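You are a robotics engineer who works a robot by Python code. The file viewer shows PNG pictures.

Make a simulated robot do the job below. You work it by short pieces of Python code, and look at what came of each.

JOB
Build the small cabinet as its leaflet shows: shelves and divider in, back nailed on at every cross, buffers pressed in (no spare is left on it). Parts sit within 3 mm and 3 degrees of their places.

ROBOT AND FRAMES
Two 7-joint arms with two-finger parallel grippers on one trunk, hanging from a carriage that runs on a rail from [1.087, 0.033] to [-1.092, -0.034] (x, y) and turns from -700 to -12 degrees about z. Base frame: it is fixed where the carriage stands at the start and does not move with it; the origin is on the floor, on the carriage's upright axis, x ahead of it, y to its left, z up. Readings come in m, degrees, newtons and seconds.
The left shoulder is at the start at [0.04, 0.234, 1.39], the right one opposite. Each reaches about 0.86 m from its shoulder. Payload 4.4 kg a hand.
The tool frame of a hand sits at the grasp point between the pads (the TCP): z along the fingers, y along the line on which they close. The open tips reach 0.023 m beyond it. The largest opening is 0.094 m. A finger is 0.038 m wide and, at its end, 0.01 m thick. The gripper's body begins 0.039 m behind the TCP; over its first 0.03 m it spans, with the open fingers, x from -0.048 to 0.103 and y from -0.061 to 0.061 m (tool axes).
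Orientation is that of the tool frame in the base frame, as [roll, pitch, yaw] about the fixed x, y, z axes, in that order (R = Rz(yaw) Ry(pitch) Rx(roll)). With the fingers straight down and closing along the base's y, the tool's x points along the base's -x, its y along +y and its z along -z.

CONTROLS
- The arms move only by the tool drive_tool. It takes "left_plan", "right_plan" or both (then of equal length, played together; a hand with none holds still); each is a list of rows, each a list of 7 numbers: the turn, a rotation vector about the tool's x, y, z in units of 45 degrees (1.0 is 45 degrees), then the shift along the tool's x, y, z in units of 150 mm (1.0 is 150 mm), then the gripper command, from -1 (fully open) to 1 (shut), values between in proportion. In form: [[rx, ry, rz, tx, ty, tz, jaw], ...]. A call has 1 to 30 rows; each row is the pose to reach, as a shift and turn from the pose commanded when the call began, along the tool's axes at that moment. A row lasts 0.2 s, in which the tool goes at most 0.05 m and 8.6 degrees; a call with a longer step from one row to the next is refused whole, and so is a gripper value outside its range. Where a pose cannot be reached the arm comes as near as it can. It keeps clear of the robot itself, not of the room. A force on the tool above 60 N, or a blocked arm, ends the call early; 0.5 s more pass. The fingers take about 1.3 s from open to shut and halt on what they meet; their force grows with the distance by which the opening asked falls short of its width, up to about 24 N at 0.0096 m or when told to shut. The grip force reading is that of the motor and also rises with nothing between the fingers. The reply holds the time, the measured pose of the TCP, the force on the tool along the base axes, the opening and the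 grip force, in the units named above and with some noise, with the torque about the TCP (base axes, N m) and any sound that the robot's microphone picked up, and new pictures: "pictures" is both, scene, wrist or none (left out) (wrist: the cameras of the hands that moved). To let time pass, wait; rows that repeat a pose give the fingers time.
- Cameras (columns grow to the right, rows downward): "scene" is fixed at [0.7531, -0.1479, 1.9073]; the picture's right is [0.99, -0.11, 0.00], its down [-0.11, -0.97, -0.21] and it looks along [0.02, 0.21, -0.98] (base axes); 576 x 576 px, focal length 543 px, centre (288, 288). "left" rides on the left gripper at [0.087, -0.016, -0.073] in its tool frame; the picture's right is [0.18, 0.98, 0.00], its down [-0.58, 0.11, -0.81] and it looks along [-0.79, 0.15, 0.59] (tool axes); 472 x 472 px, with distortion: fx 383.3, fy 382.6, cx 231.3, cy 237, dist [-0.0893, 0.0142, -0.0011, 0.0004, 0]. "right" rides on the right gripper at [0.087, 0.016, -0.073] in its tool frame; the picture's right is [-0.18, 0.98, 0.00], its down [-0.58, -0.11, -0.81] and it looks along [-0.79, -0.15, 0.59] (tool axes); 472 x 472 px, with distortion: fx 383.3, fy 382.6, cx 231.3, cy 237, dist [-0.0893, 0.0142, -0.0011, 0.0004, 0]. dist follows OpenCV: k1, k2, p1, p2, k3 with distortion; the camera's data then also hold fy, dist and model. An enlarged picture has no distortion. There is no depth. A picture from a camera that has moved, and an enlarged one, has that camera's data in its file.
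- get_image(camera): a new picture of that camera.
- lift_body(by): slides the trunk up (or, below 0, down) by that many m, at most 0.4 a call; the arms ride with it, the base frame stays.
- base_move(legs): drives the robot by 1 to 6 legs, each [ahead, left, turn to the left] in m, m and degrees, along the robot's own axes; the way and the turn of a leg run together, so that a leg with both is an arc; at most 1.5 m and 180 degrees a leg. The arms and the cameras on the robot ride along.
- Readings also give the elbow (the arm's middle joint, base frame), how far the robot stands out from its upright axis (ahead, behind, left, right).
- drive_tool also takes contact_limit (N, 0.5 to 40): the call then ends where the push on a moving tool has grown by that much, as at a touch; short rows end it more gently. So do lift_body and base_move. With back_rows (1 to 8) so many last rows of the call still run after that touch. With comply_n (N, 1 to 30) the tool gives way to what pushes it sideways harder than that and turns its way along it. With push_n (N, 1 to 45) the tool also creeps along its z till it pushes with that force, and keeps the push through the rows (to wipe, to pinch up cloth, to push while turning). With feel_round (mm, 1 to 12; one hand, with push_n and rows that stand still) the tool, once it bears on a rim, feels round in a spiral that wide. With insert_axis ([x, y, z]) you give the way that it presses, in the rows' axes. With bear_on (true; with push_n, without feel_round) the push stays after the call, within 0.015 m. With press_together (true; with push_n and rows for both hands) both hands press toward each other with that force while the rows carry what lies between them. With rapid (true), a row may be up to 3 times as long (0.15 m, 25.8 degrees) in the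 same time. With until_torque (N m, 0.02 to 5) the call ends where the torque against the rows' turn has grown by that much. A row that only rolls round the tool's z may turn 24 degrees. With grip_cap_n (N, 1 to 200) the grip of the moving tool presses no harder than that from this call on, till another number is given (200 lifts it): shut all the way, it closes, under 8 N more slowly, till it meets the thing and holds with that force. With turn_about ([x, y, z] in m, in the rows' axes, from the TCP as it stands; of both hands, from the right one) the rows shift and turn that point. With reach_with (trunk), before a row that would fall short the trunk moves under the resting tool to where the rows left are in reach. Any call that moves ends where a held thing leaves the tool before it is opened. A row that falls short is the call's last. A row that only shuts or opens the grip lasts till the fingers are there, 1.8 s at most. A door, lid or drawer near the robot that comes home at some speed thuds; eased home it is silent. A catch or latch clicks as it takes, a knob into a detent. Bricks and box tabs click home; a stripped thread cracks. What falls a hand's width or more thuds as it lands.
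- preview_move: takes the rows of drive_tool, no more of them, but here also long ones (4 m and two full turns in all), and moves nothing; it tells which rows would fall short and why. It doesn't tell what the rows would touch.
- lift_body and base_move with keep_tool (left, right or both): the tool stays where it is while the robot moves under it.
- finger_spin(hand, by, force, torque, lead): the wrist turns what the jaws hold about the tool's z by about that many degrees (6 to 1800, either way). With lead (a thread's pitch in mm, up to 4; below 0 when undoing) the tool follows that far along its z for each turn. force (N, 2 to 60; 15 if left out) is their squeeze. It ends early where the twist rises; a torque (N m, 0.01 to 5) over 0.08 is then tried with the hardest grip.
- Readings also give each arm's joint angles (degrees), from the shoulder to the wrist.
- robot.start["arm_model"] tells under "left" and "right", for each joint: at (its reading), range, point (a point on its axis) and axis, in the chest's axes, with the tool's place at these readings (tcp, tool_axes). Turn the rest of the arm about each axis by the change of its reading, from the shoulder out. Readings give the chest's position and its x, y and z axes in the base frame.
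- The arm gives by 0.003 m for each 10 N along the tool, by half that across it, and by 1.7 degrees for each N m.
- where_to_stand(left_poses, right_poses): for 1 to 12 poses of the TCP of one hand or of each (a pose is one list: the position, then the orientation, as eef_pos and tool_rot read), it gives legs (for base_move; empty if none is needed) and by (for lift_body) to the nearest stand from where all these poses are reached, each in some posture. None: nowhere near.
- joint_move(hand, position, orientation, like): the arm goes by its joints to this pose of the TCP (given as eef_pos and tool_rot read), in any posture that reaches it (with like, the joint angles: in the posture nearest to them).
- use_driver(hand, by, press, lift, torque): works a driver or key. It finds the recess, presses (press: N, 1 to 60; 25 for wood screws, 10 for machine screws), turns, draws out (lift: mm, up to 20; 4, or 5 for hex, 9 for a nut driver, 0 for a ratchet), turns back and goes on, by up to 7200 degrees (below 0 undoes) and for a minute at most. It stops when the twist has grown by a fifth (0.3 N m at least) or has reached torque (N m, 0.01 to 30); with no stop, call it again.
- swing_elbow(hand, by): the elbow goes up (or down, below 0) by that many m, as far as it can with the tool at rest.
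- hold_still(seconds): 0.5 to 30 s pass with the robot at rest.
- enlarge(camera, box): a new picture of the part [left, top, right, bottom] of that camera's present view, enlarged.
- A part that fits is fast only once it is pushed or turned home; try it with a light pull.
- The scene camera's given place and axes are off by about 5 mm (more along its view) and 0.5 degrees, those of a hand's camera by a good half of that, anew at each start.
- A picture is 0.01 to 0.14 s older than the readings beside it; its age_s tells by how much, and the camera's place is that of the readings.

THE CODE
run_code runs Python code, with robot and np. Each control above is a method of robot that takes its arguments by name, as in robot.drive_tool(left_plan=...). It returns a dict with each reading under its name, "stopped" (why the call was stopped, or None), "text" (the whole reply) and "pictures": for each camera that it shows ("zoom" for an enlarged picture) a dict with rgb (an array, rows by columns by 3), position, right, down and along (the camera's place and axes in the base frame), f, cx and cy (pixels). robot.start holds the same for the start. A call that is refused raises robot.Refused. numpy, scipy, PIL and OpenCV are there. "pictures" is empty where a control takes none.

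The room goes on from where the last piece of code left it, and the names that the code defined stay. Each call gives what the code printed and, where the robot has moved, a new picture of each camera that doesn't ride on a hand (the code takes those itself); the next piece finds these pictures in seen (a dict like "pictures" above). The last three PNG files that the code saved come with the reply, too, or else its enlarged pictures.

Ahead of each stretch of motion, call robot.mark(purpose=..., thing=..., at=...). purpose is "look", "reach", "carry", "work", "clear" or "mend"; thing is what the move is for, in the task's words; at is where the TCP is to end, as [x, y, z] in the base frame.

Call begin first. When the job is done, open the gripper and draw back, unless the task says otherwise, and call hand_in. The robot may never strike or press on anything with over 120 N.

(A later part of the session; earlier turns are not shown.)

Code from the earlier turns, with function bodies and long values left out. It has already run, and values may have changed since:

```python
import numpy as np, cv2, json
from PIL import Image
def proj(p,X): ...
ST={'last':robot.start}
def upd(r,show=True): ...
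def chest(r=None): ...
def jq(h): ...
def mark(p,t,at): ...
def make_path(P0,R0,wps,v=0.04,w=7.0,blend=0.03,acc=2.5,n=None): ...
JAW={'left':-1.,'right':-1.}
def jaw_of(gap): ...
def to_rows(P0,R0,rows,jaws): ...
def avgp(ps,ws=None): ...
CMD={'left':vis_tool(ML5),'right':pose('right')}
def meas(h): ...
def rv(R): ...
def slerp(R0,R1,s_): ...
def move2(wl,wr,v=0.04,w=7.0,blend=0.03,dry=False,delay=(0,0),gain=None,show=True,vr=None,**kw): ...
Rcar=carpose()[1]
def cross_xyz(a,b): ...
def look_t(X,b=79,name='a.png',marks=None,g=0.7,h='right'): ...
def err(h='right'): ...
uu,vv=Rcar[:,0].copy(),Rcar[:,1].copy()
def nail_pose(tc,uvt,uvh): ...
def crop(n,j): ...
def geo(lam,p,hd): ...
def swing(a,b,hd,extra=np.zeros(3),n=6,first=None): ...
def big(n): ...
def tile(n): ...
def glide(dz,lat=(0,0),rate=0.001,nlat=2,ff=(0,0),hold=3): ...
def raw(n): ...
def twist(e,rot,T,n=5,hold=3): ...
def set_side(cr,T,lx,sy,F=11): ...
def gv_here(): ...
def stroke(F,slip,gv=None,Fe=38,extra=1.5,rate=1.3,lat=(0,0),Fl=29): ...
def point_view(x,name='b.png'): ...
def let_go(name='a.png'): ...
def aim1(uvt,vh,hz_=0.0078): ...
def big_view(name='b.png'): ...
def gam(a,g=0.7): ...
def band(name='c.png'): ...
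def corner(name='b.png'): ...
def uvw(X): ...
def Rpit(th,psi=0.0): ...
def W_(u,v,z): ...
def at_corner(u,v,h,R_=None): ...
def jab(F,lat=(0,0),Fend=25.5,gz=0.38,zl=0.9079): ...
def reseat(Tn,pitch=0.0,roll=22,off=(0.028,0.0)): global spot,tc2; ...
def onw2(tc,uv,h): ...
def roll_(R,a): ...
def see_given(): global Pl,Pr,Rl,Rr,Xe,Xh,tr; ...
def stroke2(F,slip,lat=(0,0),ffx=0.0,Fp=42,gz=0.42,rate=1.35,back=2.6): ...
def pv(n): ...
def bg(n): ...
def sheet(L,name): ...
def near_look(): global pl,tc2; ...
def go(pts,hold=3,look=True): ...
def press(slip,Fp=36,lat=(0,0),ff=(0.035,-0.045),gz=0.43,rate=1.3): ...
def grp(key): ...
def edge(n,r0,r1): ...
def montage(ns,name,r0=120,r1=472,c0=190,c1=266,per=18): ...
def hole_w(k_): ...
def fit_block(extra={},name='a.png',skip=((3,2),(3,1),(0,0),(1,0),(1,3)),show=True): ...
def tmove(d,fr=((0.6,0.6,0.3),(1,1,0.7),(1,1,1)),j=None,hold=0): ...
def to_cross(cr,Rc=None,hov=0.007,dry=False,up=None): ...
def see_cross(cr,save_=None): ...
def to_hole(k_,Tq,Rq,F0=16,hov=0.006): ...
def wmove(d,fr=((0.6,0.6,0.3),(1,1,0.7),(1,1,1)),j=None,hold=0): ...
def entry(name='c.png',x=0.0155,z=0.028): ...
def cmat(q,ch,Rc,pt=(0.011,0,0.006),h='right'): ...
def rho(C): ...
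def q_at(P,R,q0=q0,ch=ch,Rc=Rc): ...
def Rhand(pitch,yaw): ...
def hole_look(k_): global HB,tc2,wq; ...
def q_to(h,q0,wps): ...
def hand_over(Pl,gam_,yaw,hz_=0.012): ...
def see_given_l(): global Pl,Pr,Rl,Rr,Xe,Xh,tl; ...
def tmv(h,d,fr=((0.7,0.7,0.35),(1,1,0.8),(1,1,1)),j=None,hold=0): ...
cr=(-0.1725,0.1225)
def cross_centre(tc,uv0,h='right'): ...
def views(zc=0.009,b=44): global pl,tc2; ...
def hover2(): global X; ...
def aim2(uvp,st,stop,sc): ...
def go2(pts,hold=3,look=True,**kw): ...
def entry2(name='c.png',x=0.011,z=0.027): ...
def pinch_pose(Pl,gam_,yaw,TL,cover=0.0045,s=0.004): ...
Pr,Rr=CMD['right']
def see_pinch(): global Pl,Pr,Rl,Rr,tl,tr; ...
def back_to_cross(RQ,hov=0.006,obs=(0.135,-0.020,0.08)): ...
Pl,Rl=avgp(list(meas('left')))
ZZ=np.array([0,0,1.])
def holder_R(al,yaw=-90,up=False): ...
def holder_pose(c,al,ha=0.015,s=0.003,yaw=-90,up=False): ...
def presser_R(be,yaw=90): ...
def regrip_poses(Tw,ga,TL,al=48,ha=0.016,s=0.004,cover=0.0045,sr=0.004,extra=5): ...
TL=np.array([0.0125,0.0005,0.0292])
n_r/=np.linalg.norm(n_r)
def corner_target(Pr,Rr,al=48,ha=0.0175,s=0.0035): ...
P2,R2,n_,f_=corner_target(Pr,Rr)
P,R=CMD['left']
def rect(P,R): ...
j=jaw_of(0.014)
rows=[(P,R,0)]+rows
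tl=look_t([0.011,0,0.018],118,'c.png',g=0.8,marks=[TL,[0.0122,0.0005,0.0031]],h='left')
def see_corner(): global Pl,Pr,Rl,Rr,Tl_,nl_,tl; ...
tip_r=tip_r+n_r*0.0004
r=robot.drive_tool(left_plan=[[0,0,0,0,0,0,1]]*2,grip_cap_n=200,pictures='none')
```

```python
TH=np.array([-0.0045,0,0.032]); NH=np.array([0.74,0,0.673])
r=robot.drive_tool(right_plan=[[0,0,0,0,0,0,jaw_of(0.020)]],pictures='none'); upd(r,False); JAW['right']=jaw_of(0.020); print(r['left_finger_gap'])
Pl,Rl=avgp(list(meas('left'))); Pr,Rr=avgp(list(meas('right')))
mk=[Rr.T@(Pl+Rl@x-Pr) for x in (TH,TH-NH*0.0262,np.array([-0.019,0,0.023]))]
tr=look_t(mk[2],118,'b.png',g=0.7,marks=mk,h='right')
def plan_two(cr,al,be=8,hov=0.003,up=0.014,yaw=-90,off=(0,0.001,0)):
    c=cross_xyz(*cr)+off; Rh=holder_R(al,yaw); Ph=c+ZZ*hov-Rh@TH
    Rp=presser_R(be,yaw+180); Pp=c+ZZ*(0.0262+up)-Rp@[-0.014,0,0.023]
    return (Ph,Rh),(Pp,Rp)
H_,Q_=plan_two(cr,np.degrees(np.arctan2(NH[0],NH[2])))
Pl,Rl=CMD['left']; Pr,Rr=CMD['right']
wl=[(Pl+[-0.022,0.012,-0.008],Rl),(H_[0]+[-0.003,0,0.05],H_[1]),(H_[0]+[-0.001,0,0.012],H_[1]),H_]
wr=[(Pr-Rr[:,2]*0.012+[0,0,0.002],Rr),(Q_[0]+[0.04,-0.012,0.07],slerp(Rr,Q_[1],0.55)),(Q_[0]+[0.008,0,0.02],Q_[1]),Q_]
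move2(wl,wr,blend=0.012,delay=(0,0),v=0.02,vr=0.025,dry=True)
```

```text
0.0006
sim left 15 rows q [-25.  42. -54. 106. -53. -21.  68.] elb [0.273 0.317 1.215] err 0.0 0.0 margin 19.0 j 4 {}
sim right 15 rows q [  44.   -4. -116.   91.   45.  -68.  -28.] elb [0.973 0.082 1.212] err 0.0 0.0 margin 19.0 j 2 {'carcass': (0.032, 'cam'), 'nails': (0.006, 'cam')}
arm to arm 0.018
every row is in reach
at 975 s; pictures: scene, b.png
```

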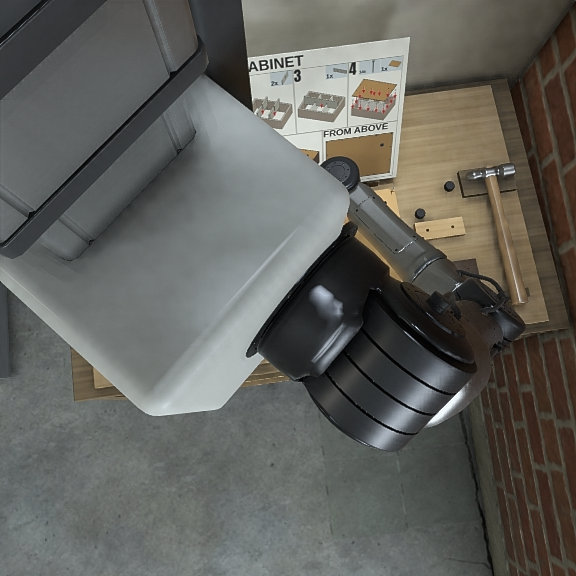

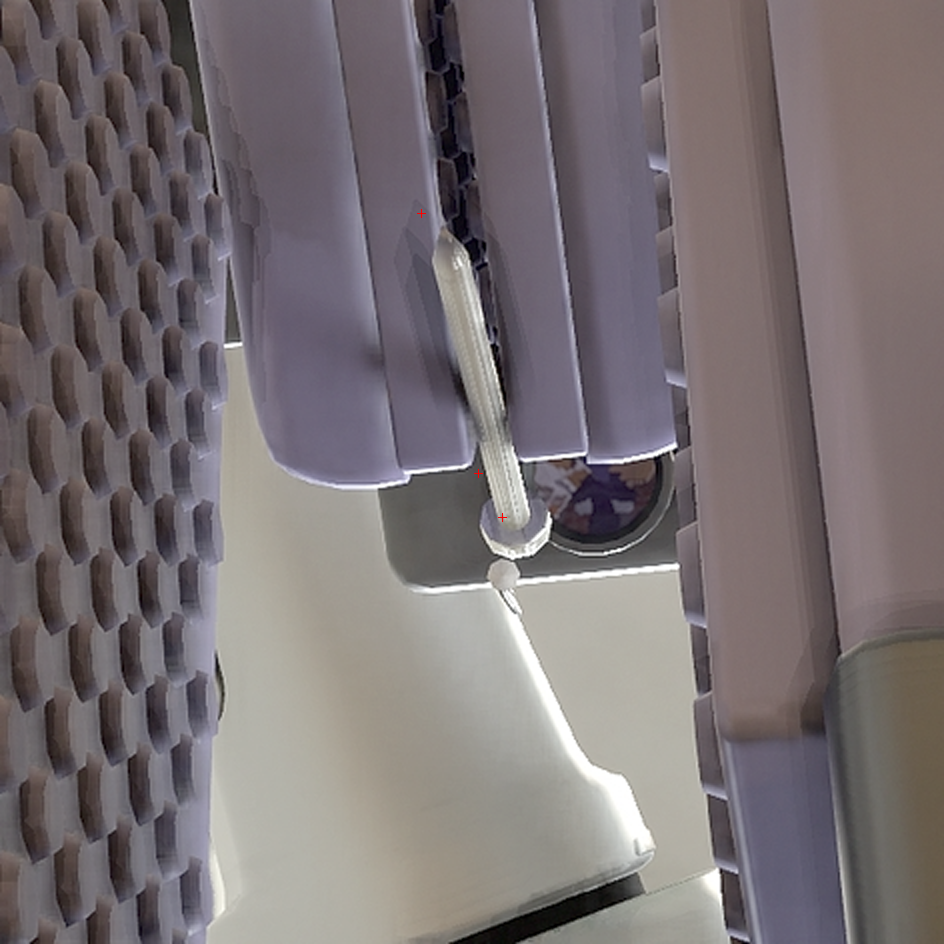

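```python
def hand_boxes(gap):
    g=gap/2
    B=[((-0.019,g,-0.015),(0.019,g+0.013,0.023)),((-0.019,-g-0.013,-0.015),(0.019,-g,0.023)),((-0.019,-g-0.02,-0.039),(0.019,g+0.02,-0.015)),
       ((-0.03,-0.061,-0.069),(0.03,0.061,-0.039)),((-0.056,-0.024,-0.095),(-0.03,0.024,-0.045)),((0.03,-0.035,-0.1),(0.115,0.035,-0.045)),((-0.035,-0.045,-0.15),(0.035,0.045,-0.069))]
    return [(np.array(a),np.array(b)) for a,b in B]
def box_pts(B):
    out=[]
    for a,b in B:
        G=np.stack(np.meshgrid(*[np.linspace(a[i],b[i],max(2,int((b[i]-a[i])/0.005)+1)) for i in range(3)],indexing='ij'),-1).reshape(-1,3)
        out.append(G[((np.abs(G-a)<1e-9)|(np.abs(G-b)<1e-9)).sum(1)>=2])
    return np.vstack(out)
def hand_gap(A,ga,B,gb,parts=slice(None)):
    d=9
    for (P1,R1),g1,(P2,R2),g2 in ((A,ga,B,gb),(B,gb,A,ga)):
        X=(P1+box_pts(hand_boxes(g1)[parts])@R1.T-P2)@R2
        for a,b in hand_boxes(g2)[parts]:
            e=np.maximum(a-X,X-b); d=min(d,float(np.where((e>0).any(1),np.linalg.norm(np.maximum(e,0),axis=1),e.max(1)).min()))
    return d
def gaps2(wl,wr,v,vr,blend,delay=(0,0),gl=0.0006,gr=0.02):
    a=[CMD['left']]*delay[0]+[x[:2] for x in make_path(*CMD['left'],wl,v,7,blend)]; b=[CMD['right']]*delay[1]+[x[:2] for x in make_path(*CMD['right'],wr,vr,7,blend)]
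    N=max(len(a),len(b)); a+=[a[-1]]*(N-len(a)); b+=[b[-1]]*(N-len(b)); return np.array([hand_gap(x,gl,y,gr) for x,y in zip(a,b)])*1000
g=gaps2(wl,wr,0.02,0.025,0.012); print(g.round(0))
if g[1:].min()>4:
    mark('carry','nail',H_[0])
    r=move2(wl,wr,blend=0.012,v=0.02,vr=0.025,pictures='none',show=False,gain=0); print(r['stopped'],r['left_finger_gap'],r['left_contact_force'],r['right_contact_force'])
def see_two(b=118,g=0.8,name='a.png'):
    global Pl,Rl,Pr,Rr,tr
    Pl,Rl=avgp(list(meas('left'))); Pr,Rr=avgp(list(meas('right'))); c=cross_xyz(*cr)
    T=Pl+Rl@TH; Hd=T-Rl@NH*0.0262
    print('tip-cross',(Rcar.T@(T-c)*1000).round(1),'head-tip',(Rcar.T@(Hd-T)*1000).round(1),'head in right',(Rr.T@(Hd-Pr)*1000).round(1),'err l,r',(err('left')*1000).round(1),(err('right')*1000).round(1))
    mk=[Rr.T@(x-Pr) for x in (c,T,Hd)]; tr=look_t((mk[0]+mk[2])/2,b,name,g=g,marks=mk,h='right'); print('marks',(proj(tr,mk)*2+.5).round(0).tolist())
see_two(79)
```

```text
[ 9. 20. 27. 31. 39. 49. 56. 51. 45. 39. 34. 33. 26. 13.  9.]
None 0.0006 [-0.7, -0.1, 0.2] [1.0, -0.2, 1.1]
tip-cross [-0.5 -0.1  4.2] head-tip [-0.1  0.1 26.2] head in right [-12.8   1.5  32.9] err l,r [-0.5 -1.  -1.2] [-0.4 -0.6 -0.2]
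marks [[453.0, 150.0], [462.0, 249.0], [496.0, 864.0]]
at 978 s; pictures: scene, a.png
```

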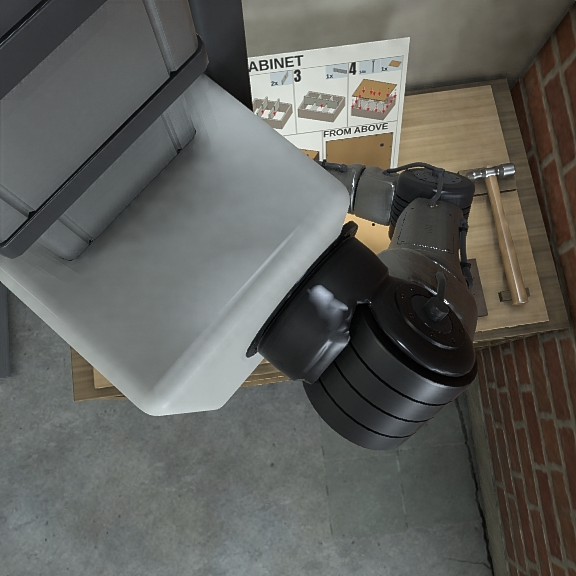

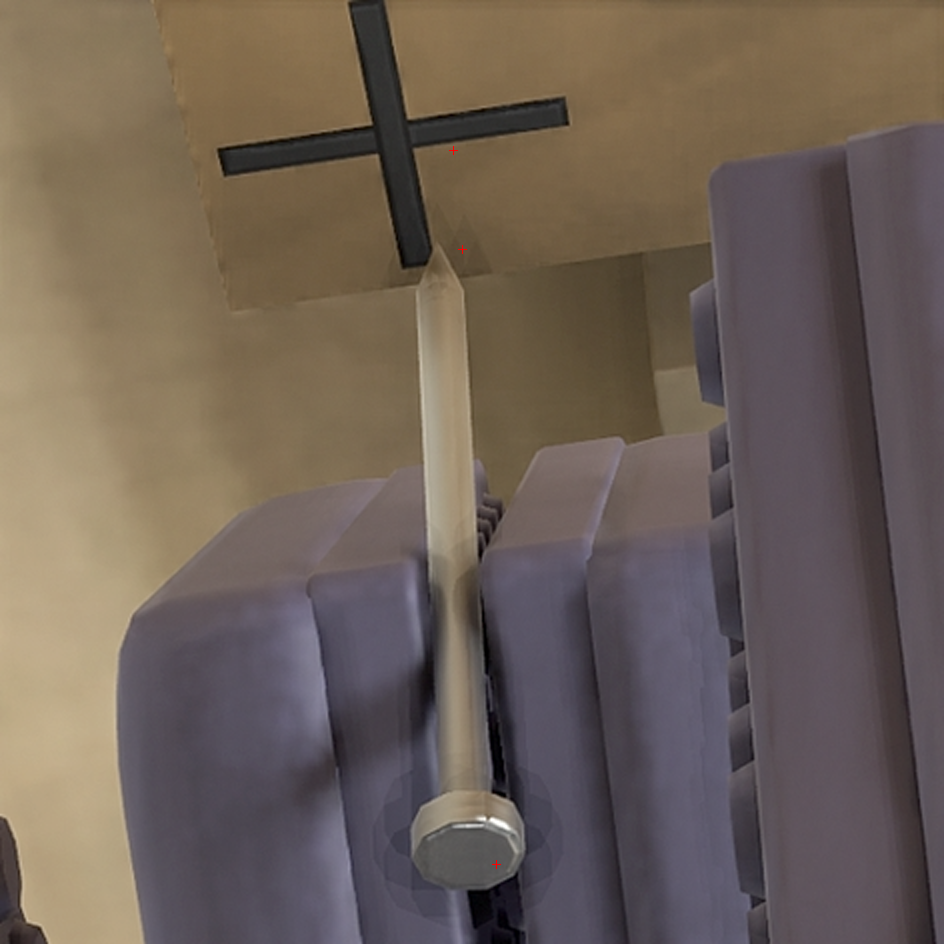

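```python
def step2(dl,dr,fr=(0.5,0.85,1),hold=2,jl=None,jr=None,**kw):
    plans={}; js={'left':JAW['left'] if jl is None else jl,'right':JAW['right'] if jr is None else jr}; D={}
    for h,d in (('left',dl),('right',dr)):
        if d is None: continue
        d=np.array(d,float)*0.001; P,R=CMD[h]
        pts=[Rcar@x for x in d] if d.ndim==2 else [Rcar@d*k_ for k_ in fr]; pts+=[pts[-1]]*hold; D[h]=pts[-1]
        plans[h+'_plan']=[[0,0,0,*(R.T@x/0.15),js[h]] for x in pts]
    r=robot.drive_tool(**plans,pictures='none',**kw); upd(r,False)
    for h in D: CMD[h]=(CMD[h][0]+D[h],CMD[h][1]); JAW[h]=js[h]
    F={h:Rcar.T@np.array(r.get(h+'_mean force',r[h+'_contact_force'])) for h in CMD}
    print('FL',F['left'].round(1),'FR',F['right'].round(1),'gaps',r['left_finger_gap'],r['right_finger_gap'],r['stopped'] or '',[l for l in r['text'].split('\n') if 'sound' in l.lower()]); return F
mark('carry','nail',CMD['left'][0]+[0,0,-0.005])
F=step2((0.8,1.2,-4.8),(1.0,-0.8,-9.0)); see_two(79)
```

```text
FL [-0.3 -0.5  1.2] FR [0.4 0.1 0.3] gaps 0.0006 0.0203  []
tip-cross [ 0.4  1.1 -0.5] head-tip [-0.1  0.1 26.2] head in right [-13.2  -0.8  27.5] err l,r [-0.5 -1.  -1.2] [-0.8 -0.3  1.1]
marks [[479.0, 180.0], [445.0, 165.0], [476.0, 807.0]]
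at 979 s; pictures: scene, a.png
```

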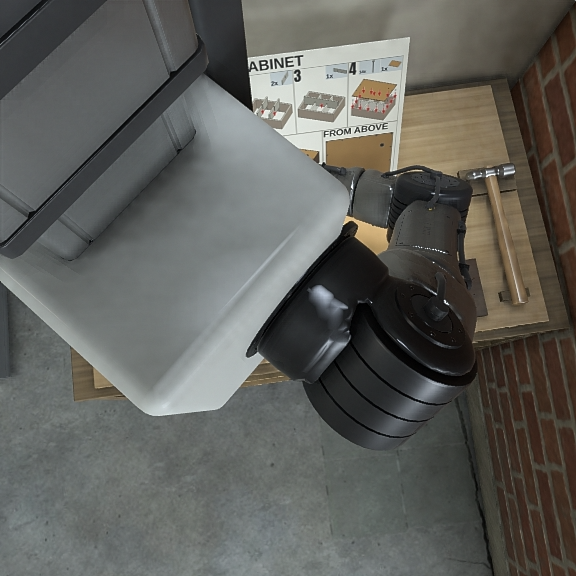

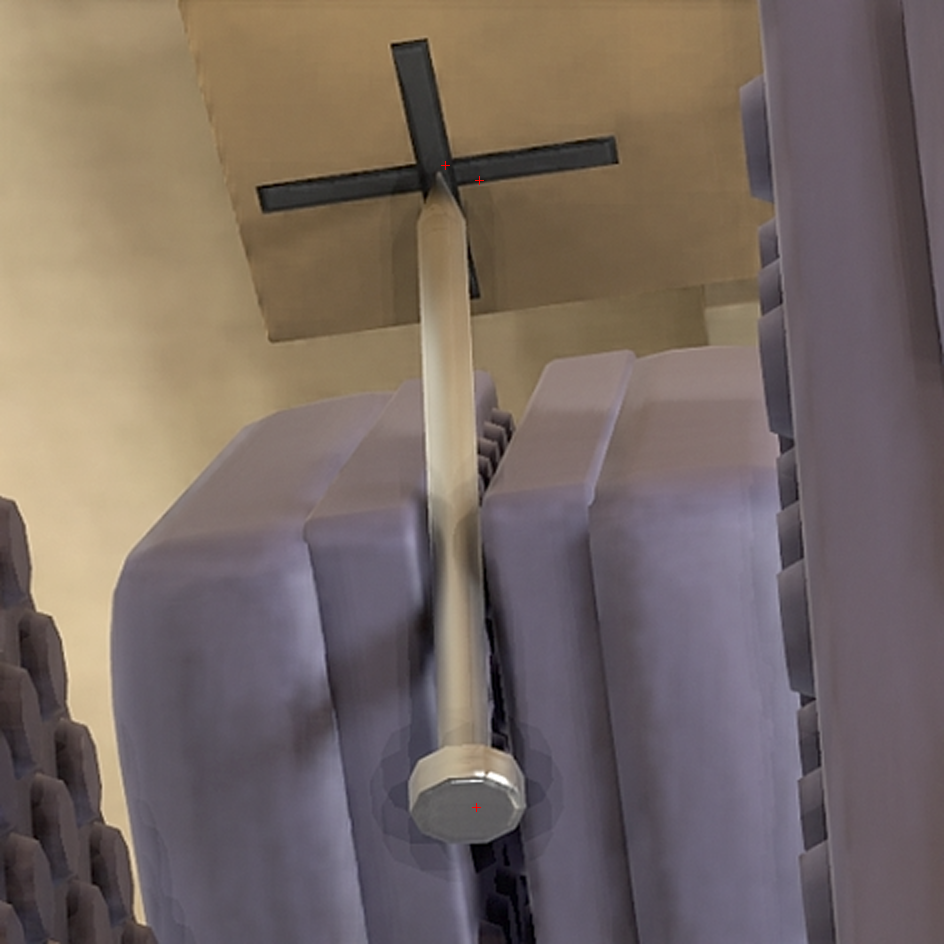

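```python
ch,Rc=chest(); Cr=Rcar.T@cmat(jq('right'),ch,Rc,pt=(-0.015,0,0.023))@Rcar; Cl=Rcar.T@cmat(jq('left'),ch,Rc,pt=(-0.017,0,0.021),h='left')@Rcar
print(Cr.round(2),Cl.round(2))
mark('work','nail',CMD['right'][0]+[0,0,-0.008])
F=step2(None,(2.0,0.5,-2.0),fr=(1,),hold=0,jr=1.0)
r=robot.drive_tool(right_plan=[[0,0,0,0,0,0,1]],pictures='none'); upd(r,False); print(r['right_finger_gap'])
see_two(79)
```

```text
[[ 0.96  0.03 -0.17]
 [ 0.03  0.86  0.12]
 [-0.17  0.12  0.41]] [[ 0.66  0.01  0.16]
 [ 0.01  0.98 -0.06]
 [ 0.16 -0.06  0.44]]
FL [0.1 0.4 1.6] FR [-0.5  0.5  0.6] gaps 0.0006 0.0001  []
0.0001
tip-cross [ 0.4  1.1 -0.5] head-tip [-0.1  0.1 26.2] head in right [-15.2  -0.7  26.1] err l,r [-0.6 -1.  -1.2] [-1.   0.1  0.7]
marks [[483.0, 182.0], [448.0, 168.0], [480.0, 815.0]]
at 980 s; pictures: scene, a.png
```

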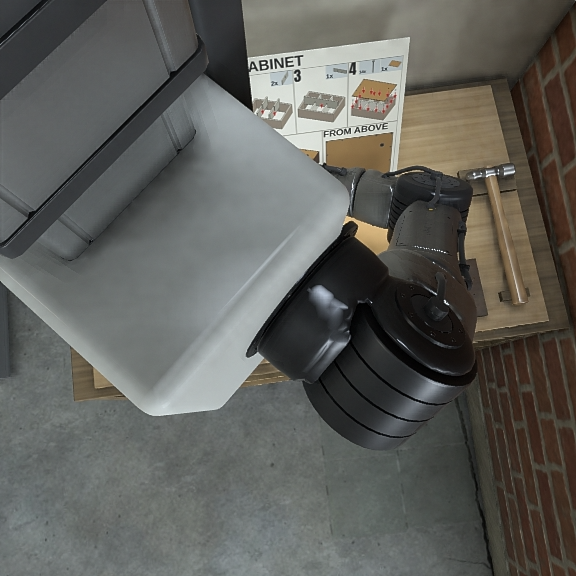

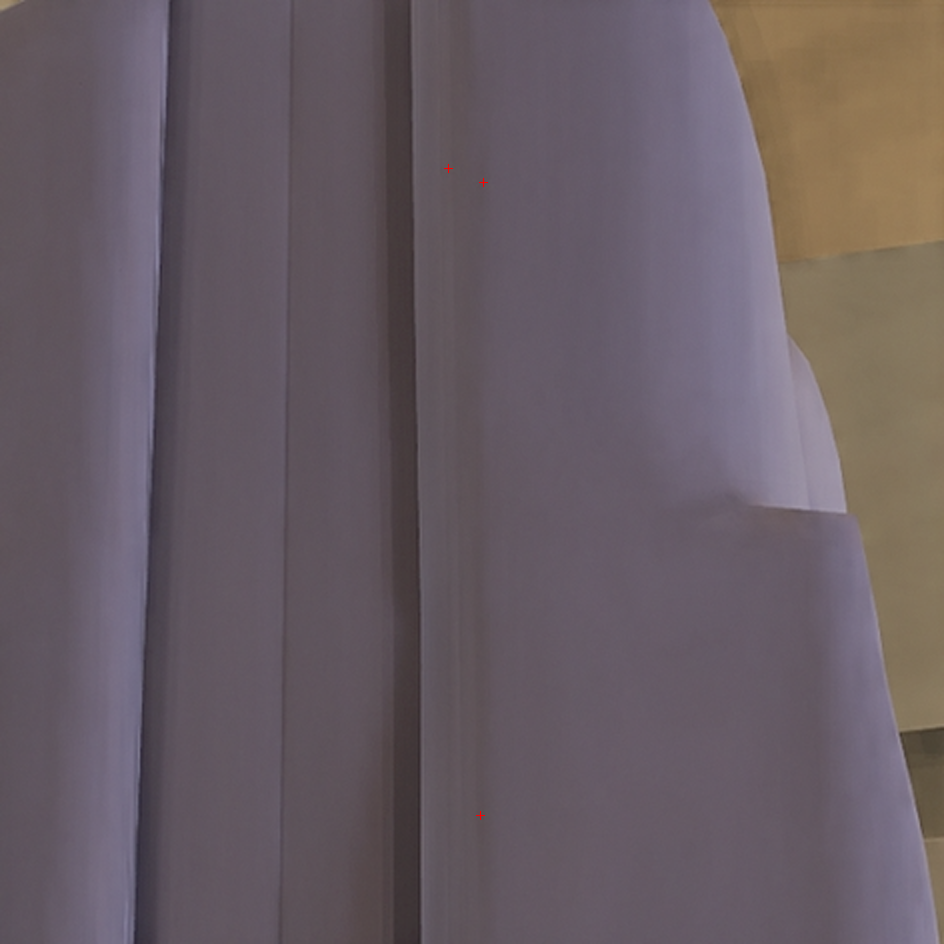

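```python
KP=np.array([0.12,-0.12,-0.40])
def nail_state():
    Pl,Rl=avgp(list(meas('left'))); Pr,Rr=avgp(list(meas('right'))); c=cross_xyz(*cr)
    a=Rcar.T@(Pl+Rl@(TH-NH*0.0165)-c)*1000; b=Rcar.T@(Pr+Rr@[-0.015,0,0.023]-c)*1000
    print('holder point',a.round(2),'presser point',b.round(2)); return a,b
a0,b0=nail_state()
pts=[np.array([0,0,-1.8]),np.array([0,0,-2.9])+KP*1]+[np.array([0,0,-2.9])+KP*f for f in (5,9,12)]
F=step2(None,pts,hold=3); a1,b1=nail_state()
```

```text
holder point [ 0.33  1.11 16.04] presser point [ 0.94  0.46 28.8 ]
FL [ 0.7 -0.3  0.5] FR [-0.6  0.1  8.8] gaps 0.0006 0.0001  []
holder point [ 0.46  1.16 15.63] presser point [ 1.33  0.92 25.37]
at 982 s; pictures: scene
```

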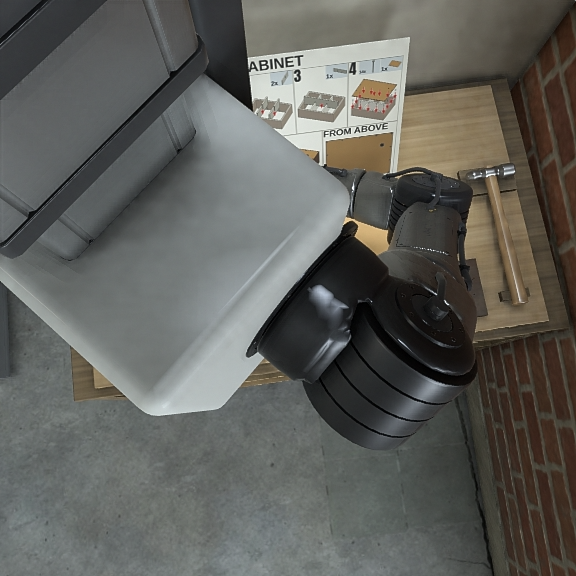

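```python
KP=np.array([0.085,-0.135,-0.44])
F=step2(None,[KP*f for f in (4,8,11,13)],hold=3); a1,b1=nail_state()
```

```text
FL [ 0.3 -1.9 -0.3] FR [ 0.2  1.3 18.3] gaps 0.0006 0.0001  []
holder point [ 0.83  1.37 14.15] presser point [ 2.44 -0.08 23.55]
at 983 s; pictures: scene
```

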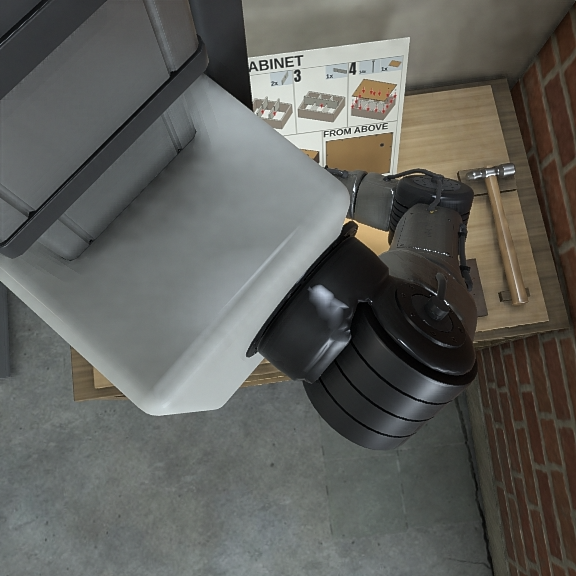

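```python
KP=np.array([0.04,-0.09,-0.48]); c0=np.array([-0.4,0.9,0])
F=step2(None,[c0+KP*f for f in (2,6,10,13)],hold=3); a1,b1=nail_state()
```

```text
FL [-2.  -1.2 -4.5] FR [ 4.3 -0.2 34.1] gaps 0.0006 0.0001  []
holder point [ 1.1   1.83 12.56] presser point [ 2.64  1.19 23.48]
at 985 s; pictures: scene
```

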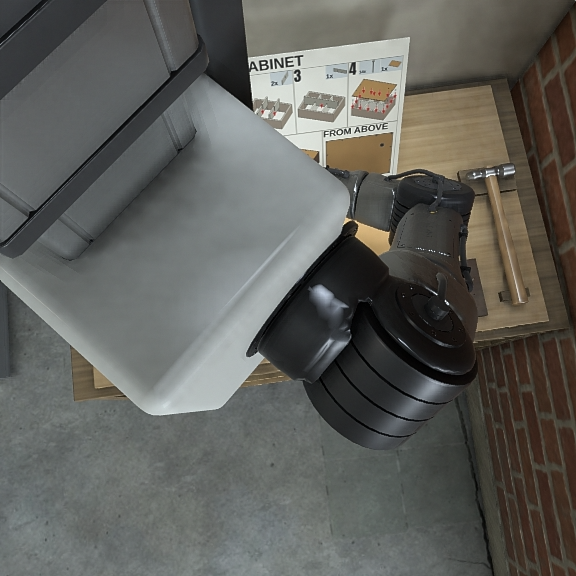

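```python
A=avgp(list(meas('left'))); B=avgp(list(meas('right')))
print('gap all',hand_gap(A,0.0006,B,0.0),'bodies',hand_gap(A,0.0006,B,0.0,slice(2,None)))
for h in ('left','right'):
    m=meas(h); print(h,[(Rcar.T@(x[0]-CMD[h][0])*1000).round(2) for x in m],[np.degrees(Rcar.T@rv(x[1]@CMD[h][1].T)).round(2) for x in m])
print(ST['last']['text'])
p=robot.get_image(camera='right')['pictures']['right']; Image.fromarray(gam(p['rgb'])).resize((944,944),Image.BICUBIC).save('b.png')
p=robot.get_image(camera='left')['pictures']['left']; Image.fromarray(gam(p['rgb'])).resize((944,944),Image.BICUBIC).save('c.png')
```

```text
gap all 0.00398945590498493 bodies 0.00398945590498493
left [array([ 0.64, -0.51, -1.62]), array([-0.51,  0.12, -1.56]), array([ 0.71, -0.57, -2.66])] [array([-0.07,  0.41, -0.2 ]), array([-0.14,  0.42, -0.02]), array([-0.1 ,  0.43, -0.12])]
right [array([-1.38,  4.08, 13.92]), array([-2.36,  3.69, 13.04]), array([-1.03,  4.07, 13.16])] [array([0.29, 1.3 , 0.33]), array([0.32, 1.34, 0.3 ]), array([0.34, 1.33, 0.32])]
time_s: 984.9
left_eef_pos: [0.6355, 0.2281, 0.8999]
left_tool_rot: [-179.9, 47.3, -178.3]
left_contact_force: [-3.1, -0.6, -5.6]
left_mean force: [-1.96, -1.23, -4.52]
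left_wrist_torque: [-0.04, 0.31, -0.03]
left_finger_gap: 0.0006
left_grasp_force: 23.7
left_joint angles: [-23.7, 41.8, -55.4, 104.1, -53.7, -20.7, 69.3]
left_elbow: [0.2768, 0.3196, 1.2115]
right_eef_pos: [0.6821, 0.2292, 0.9294]
right_tool_rot: [-179.7, 9.3, 2.2]
right_contact_force: [4.0, 0.1, 34.3]
right_mean force: [4.26, -0.11, 34.13]
right_wrist_torque: [-0.01, 0.56, -0.01]
right_finger_gap: 0.0001
right_grasp_force: 18.1
right_joint angles: [42.3, -3.1, -116.3, 87.9, 45.1, -64.9, -30.5]
right_elbow: [0.9719, 0.0737, 1.2061]
right joints allow a turn about the tool's z of: [240.0, -160.0]
trunk travel left (down, up): [-0.627, 0.143]
robot x, y, heading: [0.6417, 0.0219, 42.7]
stands out: [0.362, 0.134, 0.548, 0.298]
chest position: [0.6396, 0.02, 1.49]
chest axes: [[0.7335, 0.6797, 0.0006], [-0.6797, 0.7335, 0.0], [-0.0004, -0.0004, 1.0]]
stops so far: 1, the hardest at 90 N
at 985 s; pictures: b.png, c.png
```

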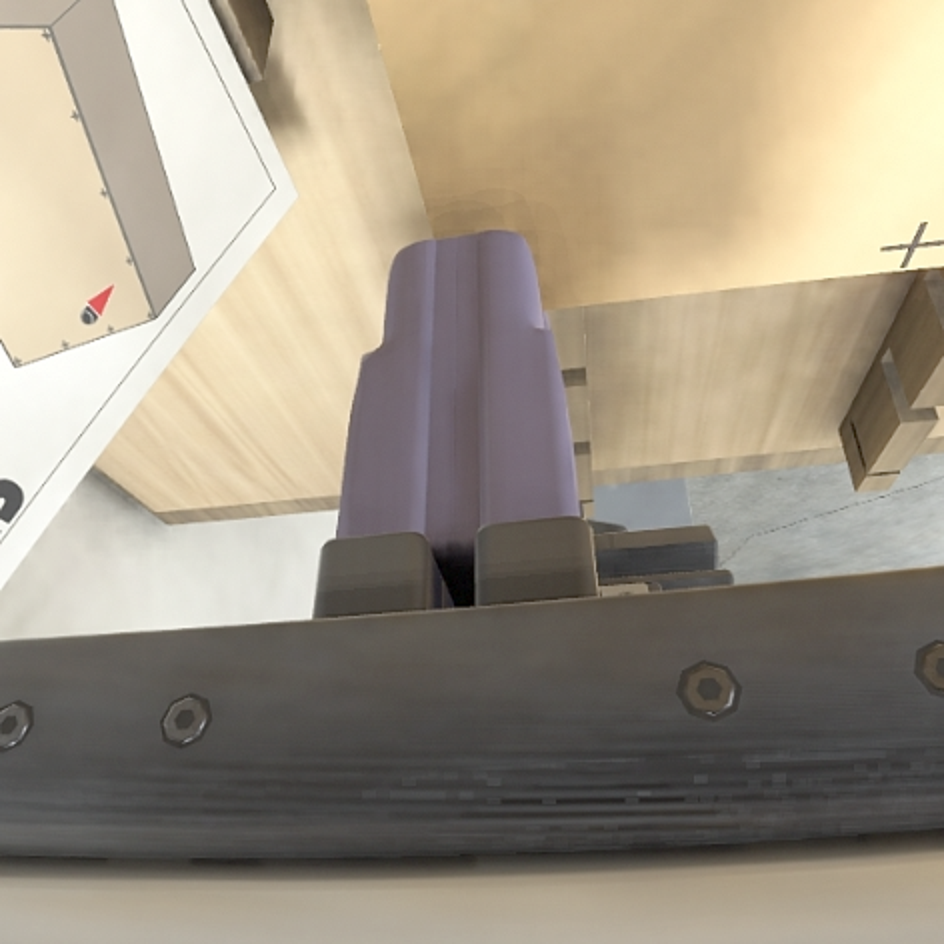

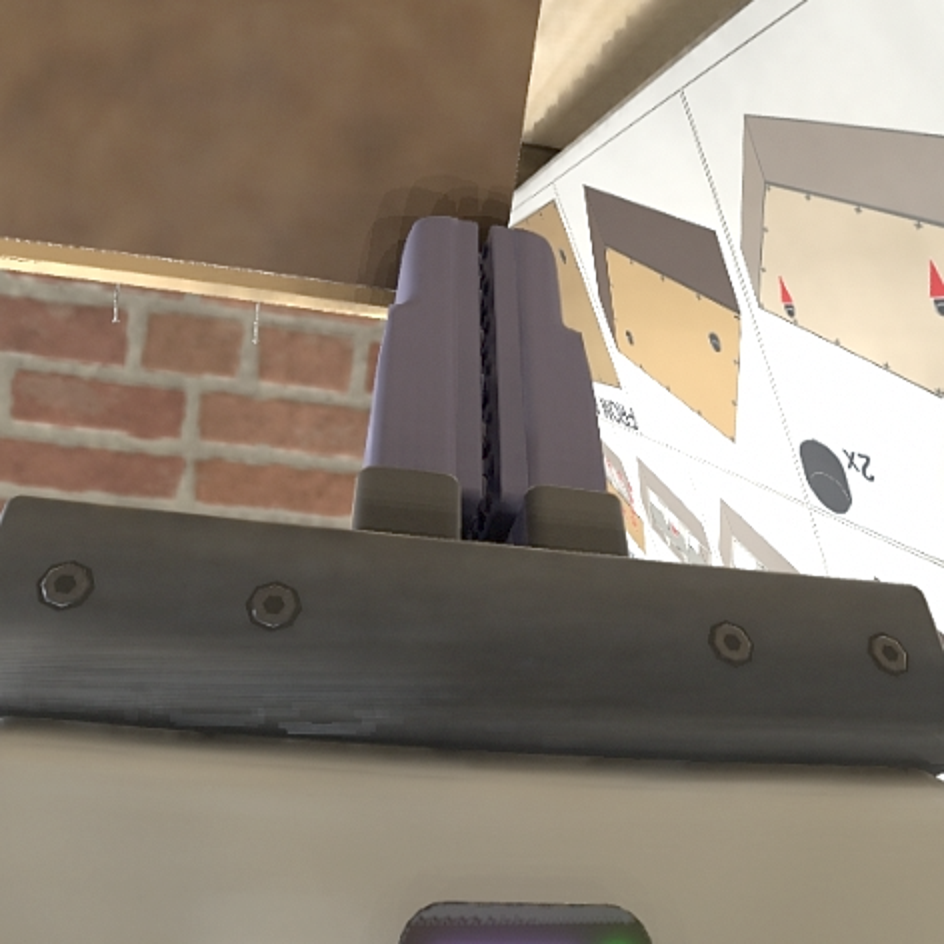

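```python
F=step2((-0.5,-0.6,-1.6),(-0.3,2.5,9.8),fr=(0.25,0.55,0.85,1),hold=3); a1,b1=nail_state(); print(ST['last']['left_wrist_torque'],ST['last']['right_wrist_torque'])
```

```text
FL [-1.4  1.7 -3.2] FR [ 2.3 -1.1 14.6] gaps 0.0002 0.0001  []
holder point [ 0.33  2.18 12.43] presser point [ 2.18  0.13 25.23]
[0.04, 0.24, 0.08] [-0.02, 0.22, 0.05]
at 986 s; pictures: scene
```

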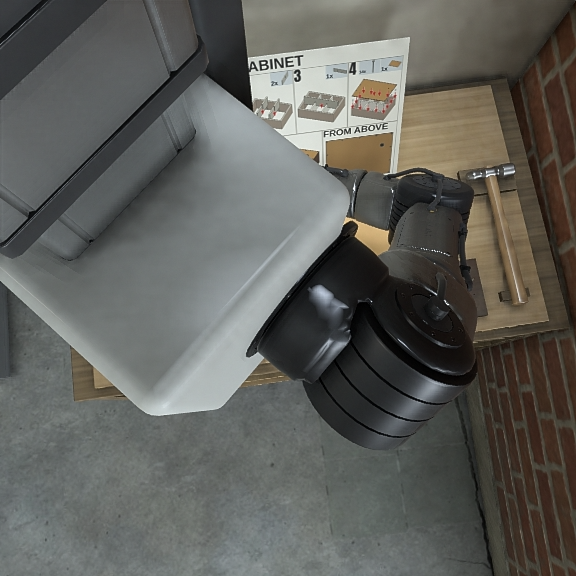

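```python
print({k:v for k,v in ST['last'].items() if 'grasp' in k or 'gap' in k})
Pl,Rl=avgp(list(meas('left'))); Pr,Rr=avgp(list(meas('right'))); c=cross_xyz(*cr)
tl=look_t([-0.012,0,0.024],150,'a.png',g=0.55,marks=[Rl.T@(x-Pl) for x in (c,c+ZZ*0.026,Pr+Rr@[-0.019,0.01,0.023],Pr+Rr@[-0.019,-0.01,0.023])],h='left')
tr=look_t(Rr.T@(c-Pr),150,'b.png',g=0.8,marks=[Rr.T@(x-Pr) for x in (c,c+ZZ*0.026)],h='right')
p=robot.get_image(camera='scene')['pictures']['scene']; print(proj(p,c))
```

```text
{'left_finger_gap': 0.0002, 'left_grasp_force': 23.4, 'right_finger_gap': 0.0001, 'right_grasp_force': 17.7}
[[220.8233 215.3189]]
at 986 s; pictures: a.png, b.png
```

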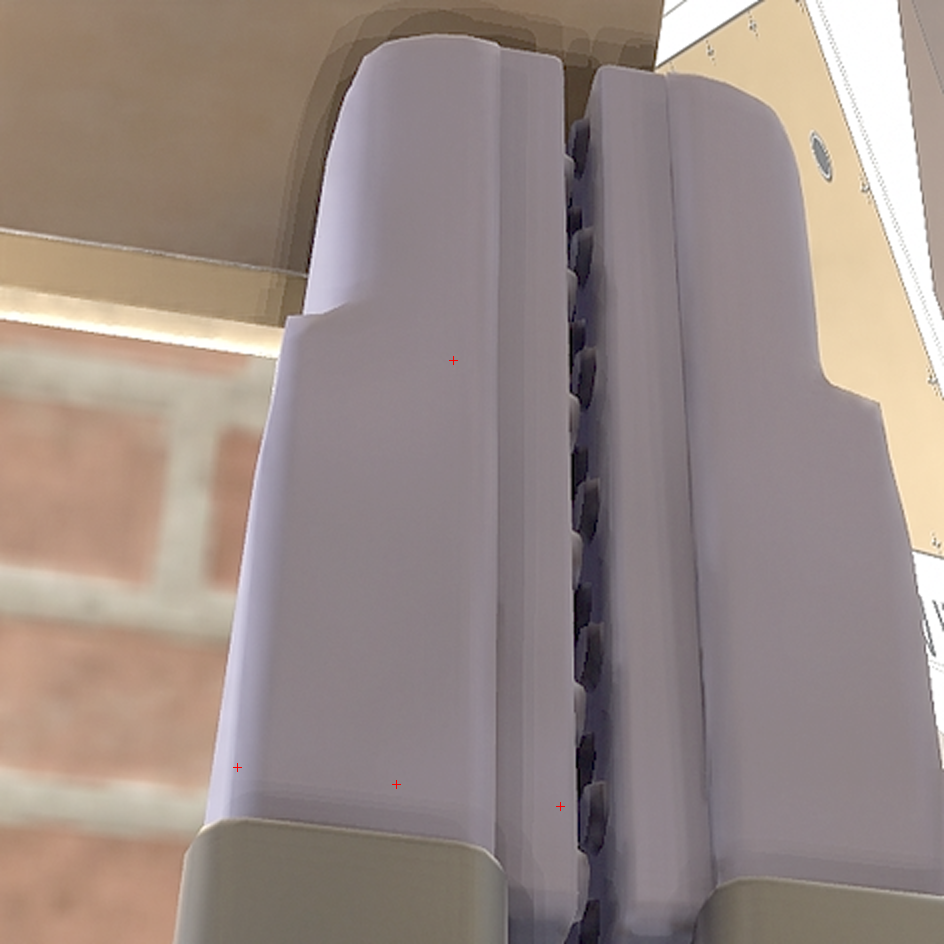

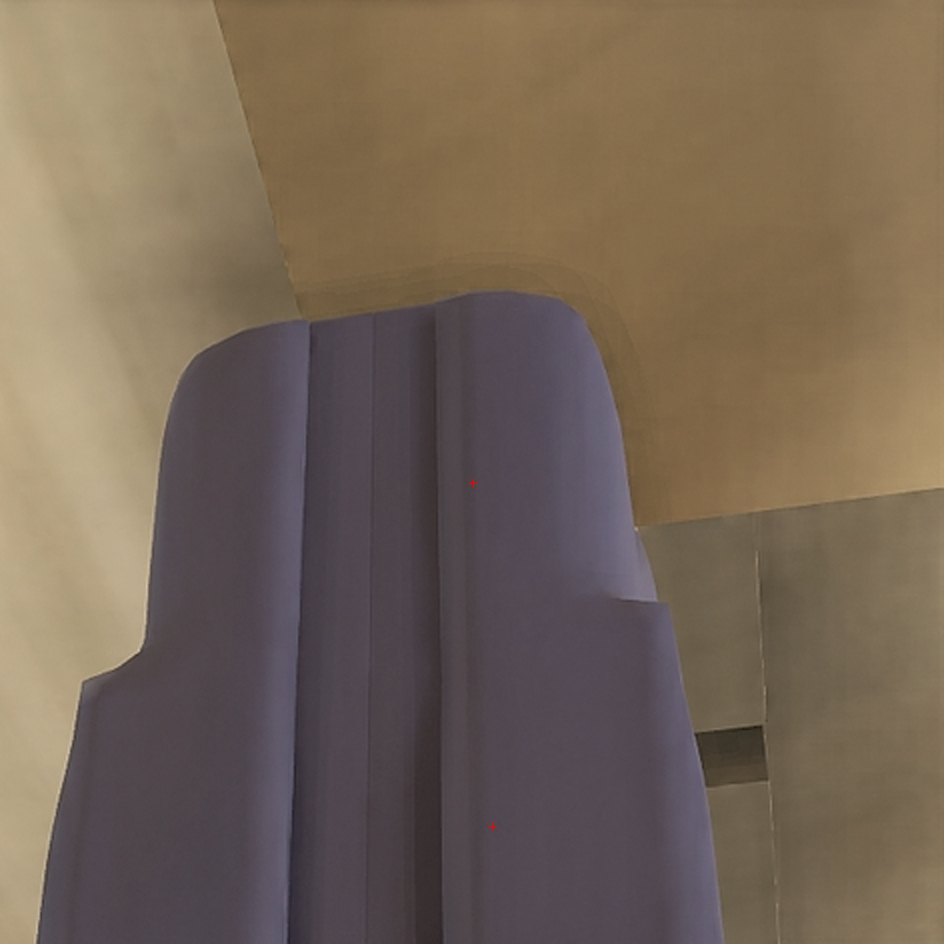

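```python
F=step2(None,[(-0.15,0.4,3),(-0.3,0.8,6),(-0.3,0.8,9),(-0.3,0.8,10)],hold=0)
r=robot.drive_tool(right_plan=[[0,0,0,0,0,0,jaw_of(0.020)]]*2,pictures='none'); upd(r,False); JAW['right']=jaw_of(0.020)
print(r.get('left_mean force'),r['left_contact_force'],r['left_wrist_torque'],r['left_finger_gap'],r['left_grasp_force']); see_two(79)
```

```text
FL [-0.5 -0.1  0.2] FR [0.4 0.4 0.3] gaps 0.0002 0.0001  []
[-0.18, -0.1, 0.11] [-0.5, 1.1, 0.0] [0.0, -0.01, 0.0] 0.0002 23.4
tip-cross [ 0.3  1.  -2.2] head-tip [ 0.1  0.  26.2] head in right [-18.1  -0.1  28.9] err l,r [-1.  -0.6 -0.9] [ 0.2 -0.5  0. ]
marks [[475.0, 211.0], [443.0, 161.0], [475.0, 787.0]]
at 989 s; pictures: scene, a.png
```

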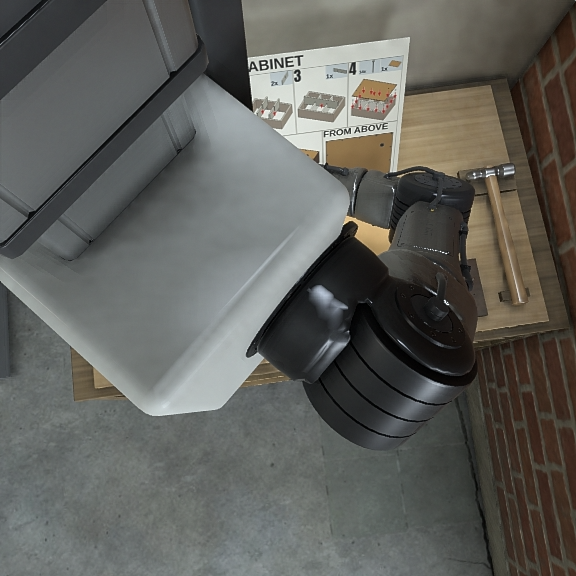

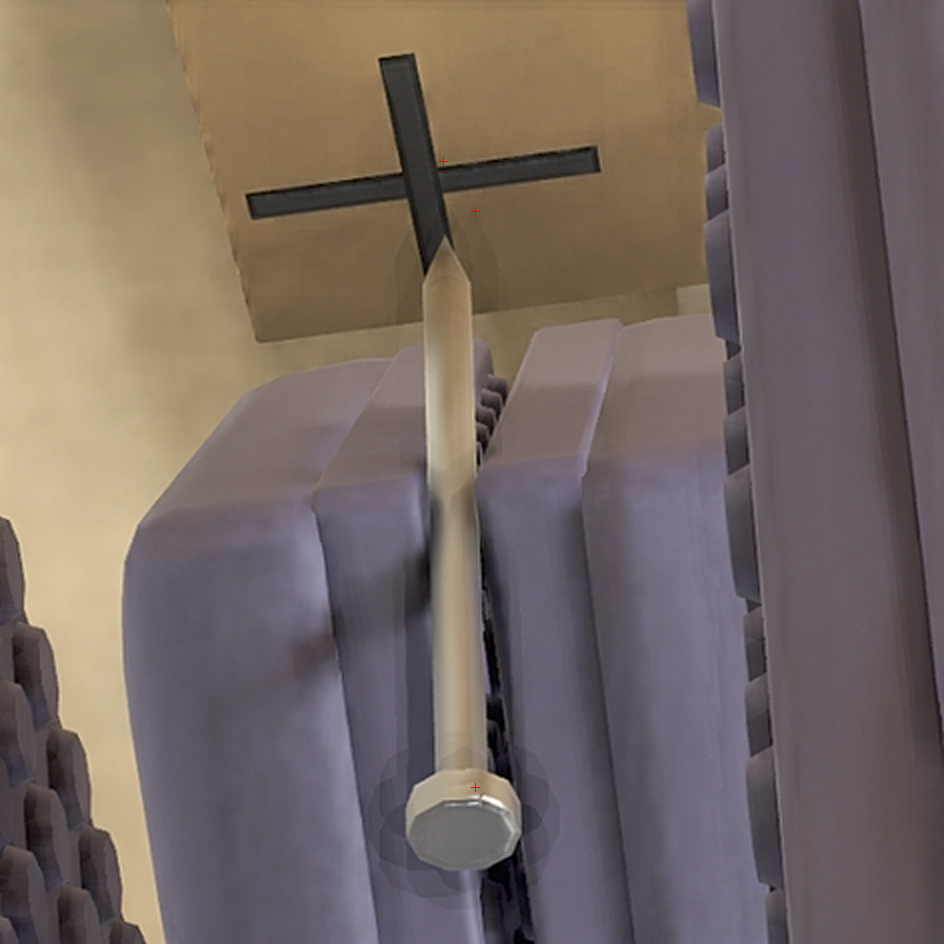

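```python
mark('mend','nail',CMD['right'][0]+[0,0,-0.006])
F=step2((0.7,0.3,-1.0),(-1.2,0,-1.0),fr=(1,),hold=0,jr=1.0)
KP=np.array([0.12,-0.12,-0.44])
a0,b0=nail_state(); dz=b0[2]-25.8
F=step2(None,[(0,0,-dz*0.6),np.array([0,0,-dz])+KP*1,np.array([0,0,-dz])+KP*5,np.array([0,0,-dz])+KP*8],hold=3); a1,b1=nail_state(); print(ST['last']['left_wrist_torque'],ST['last']['right_wrist_torque'])
```

```text
FL [-0.6 -0.7  0.1] FR [0.7 0.4 0.1] gaps 0.0002 0.0  []
holder point [ 0.28  2.5  13.2 ] presser point [ 2.5   0.27 28.64]
FL [-2.3  0.5 -0.1] FR [ 0.6 -0.8  7.5] gaps 0.0002 0.0  []
holder point [ 0.28  2.6  11.84] presser point [ 2.11  0.39 25.7 ]
[-0.04, 0.05, 0.02] [0.01, 0.1, 0.0]
at 991 s; pictures: scene
```

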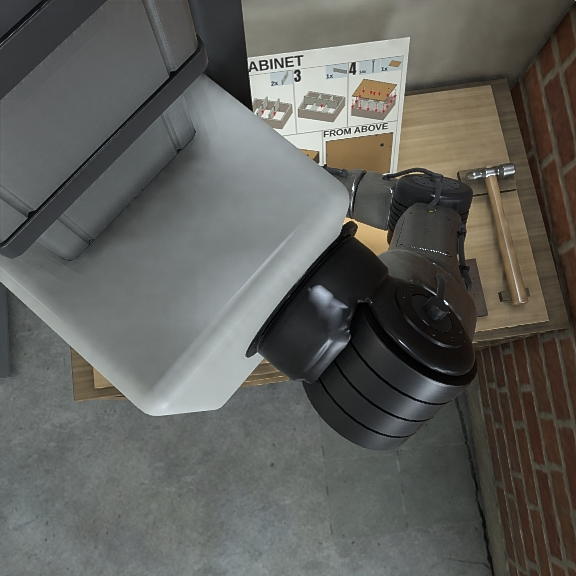

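```python
j=jaw_of(0.013)
r=robot.drive_tool(left_plan=[[0,0,0,0,0,0,j]],pictures='none'); upd(r,False); JAW['left']=j; print(r['left_contact_force'],r['right_contact_force'])
F=step2((-0.8,-0.8,4.6),None,hold=2); a1,b1=nail_state()
def see_pinned(b=100):
    global Pl,Rl,Pr,Rr,tl
    Pl,Rl=avgp(list(meas('left'))); Pr,Rr=avgp(list(meas('right'))); c=cross_xyz(*cr)+vv*0.0015
    mk=[Rl.T@(x-Pl) for x in (c,c+ZZ*0.0262,Pr+Rr@[-0.019,0.0,0.023])]
    tl=look_t((mk[0]+mk[1])/2,b,'a.png',g=0.6,marks=mk,h='left'); print('marks',(proj(tl,mk)*2+.5).round(0).tolist())
see_pinned()
```

```text
[-0.4, -0.1, -0.2] [0.4, -0.2, 7.8]
FL [ 0.1  0.1 -0. ] FR [ 0.9 -0.3  5.9] gaps 0.0135 0.0  []
holder point [-0.18  1.94 17.06] presser point [ 2.59  0.45 25.65]
marks [[521.0, 151.0], [431.0, 798.0], [408.0, 801.0]]
at 993 s; pictures: scene, a.png
```

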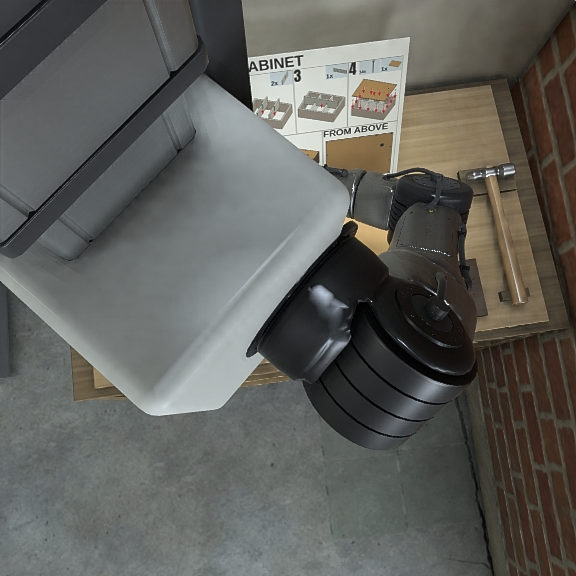

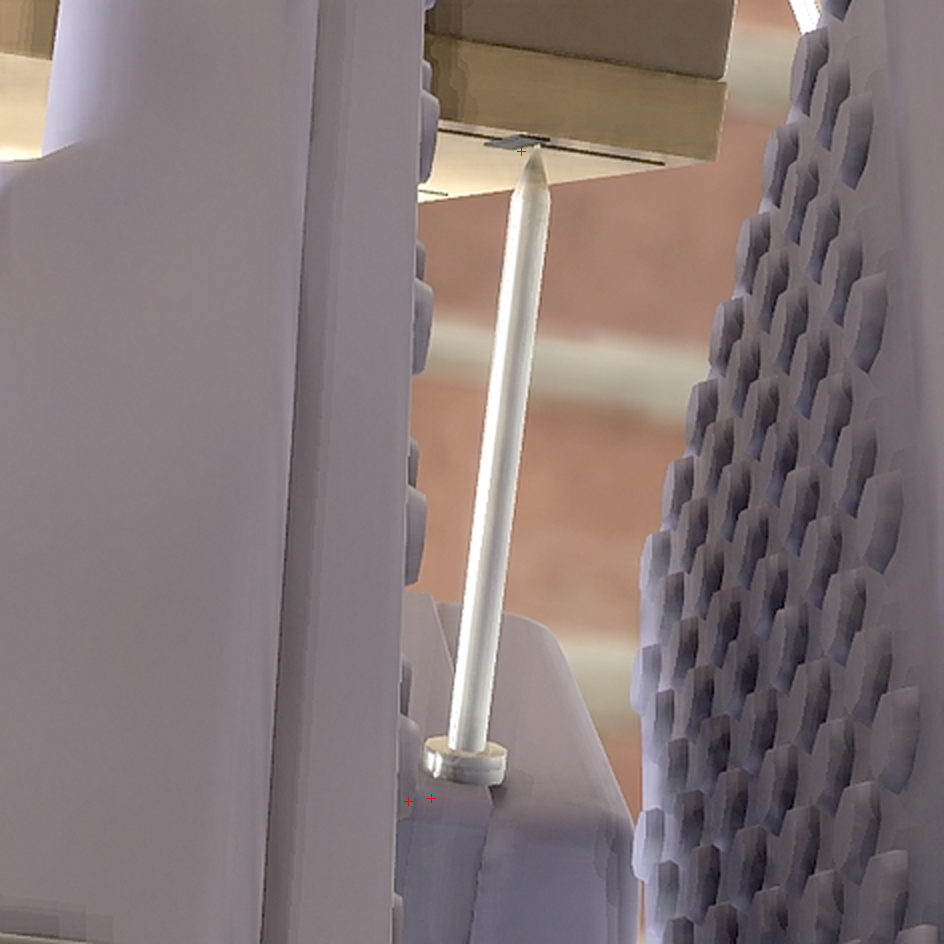

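```python
F=step2((1.0,0.8,0.2),(-2.9,-0.5,-0.3),hold=3); a1,b1=nail_state(); see_pinned()
```

```text
FL [-0.1  0.3 -0.3] FR [0.2 0.1 7.3] gaps 0.0135 0.0  []
holder point [ 2.03  2.64 16.98] presser point [-0.53  0.05 25.78]
marks [[519.0, 149.0], [428.0, 807.0], [401.0, 823.0]]
at 995 s; pictures: scene, a.png
```

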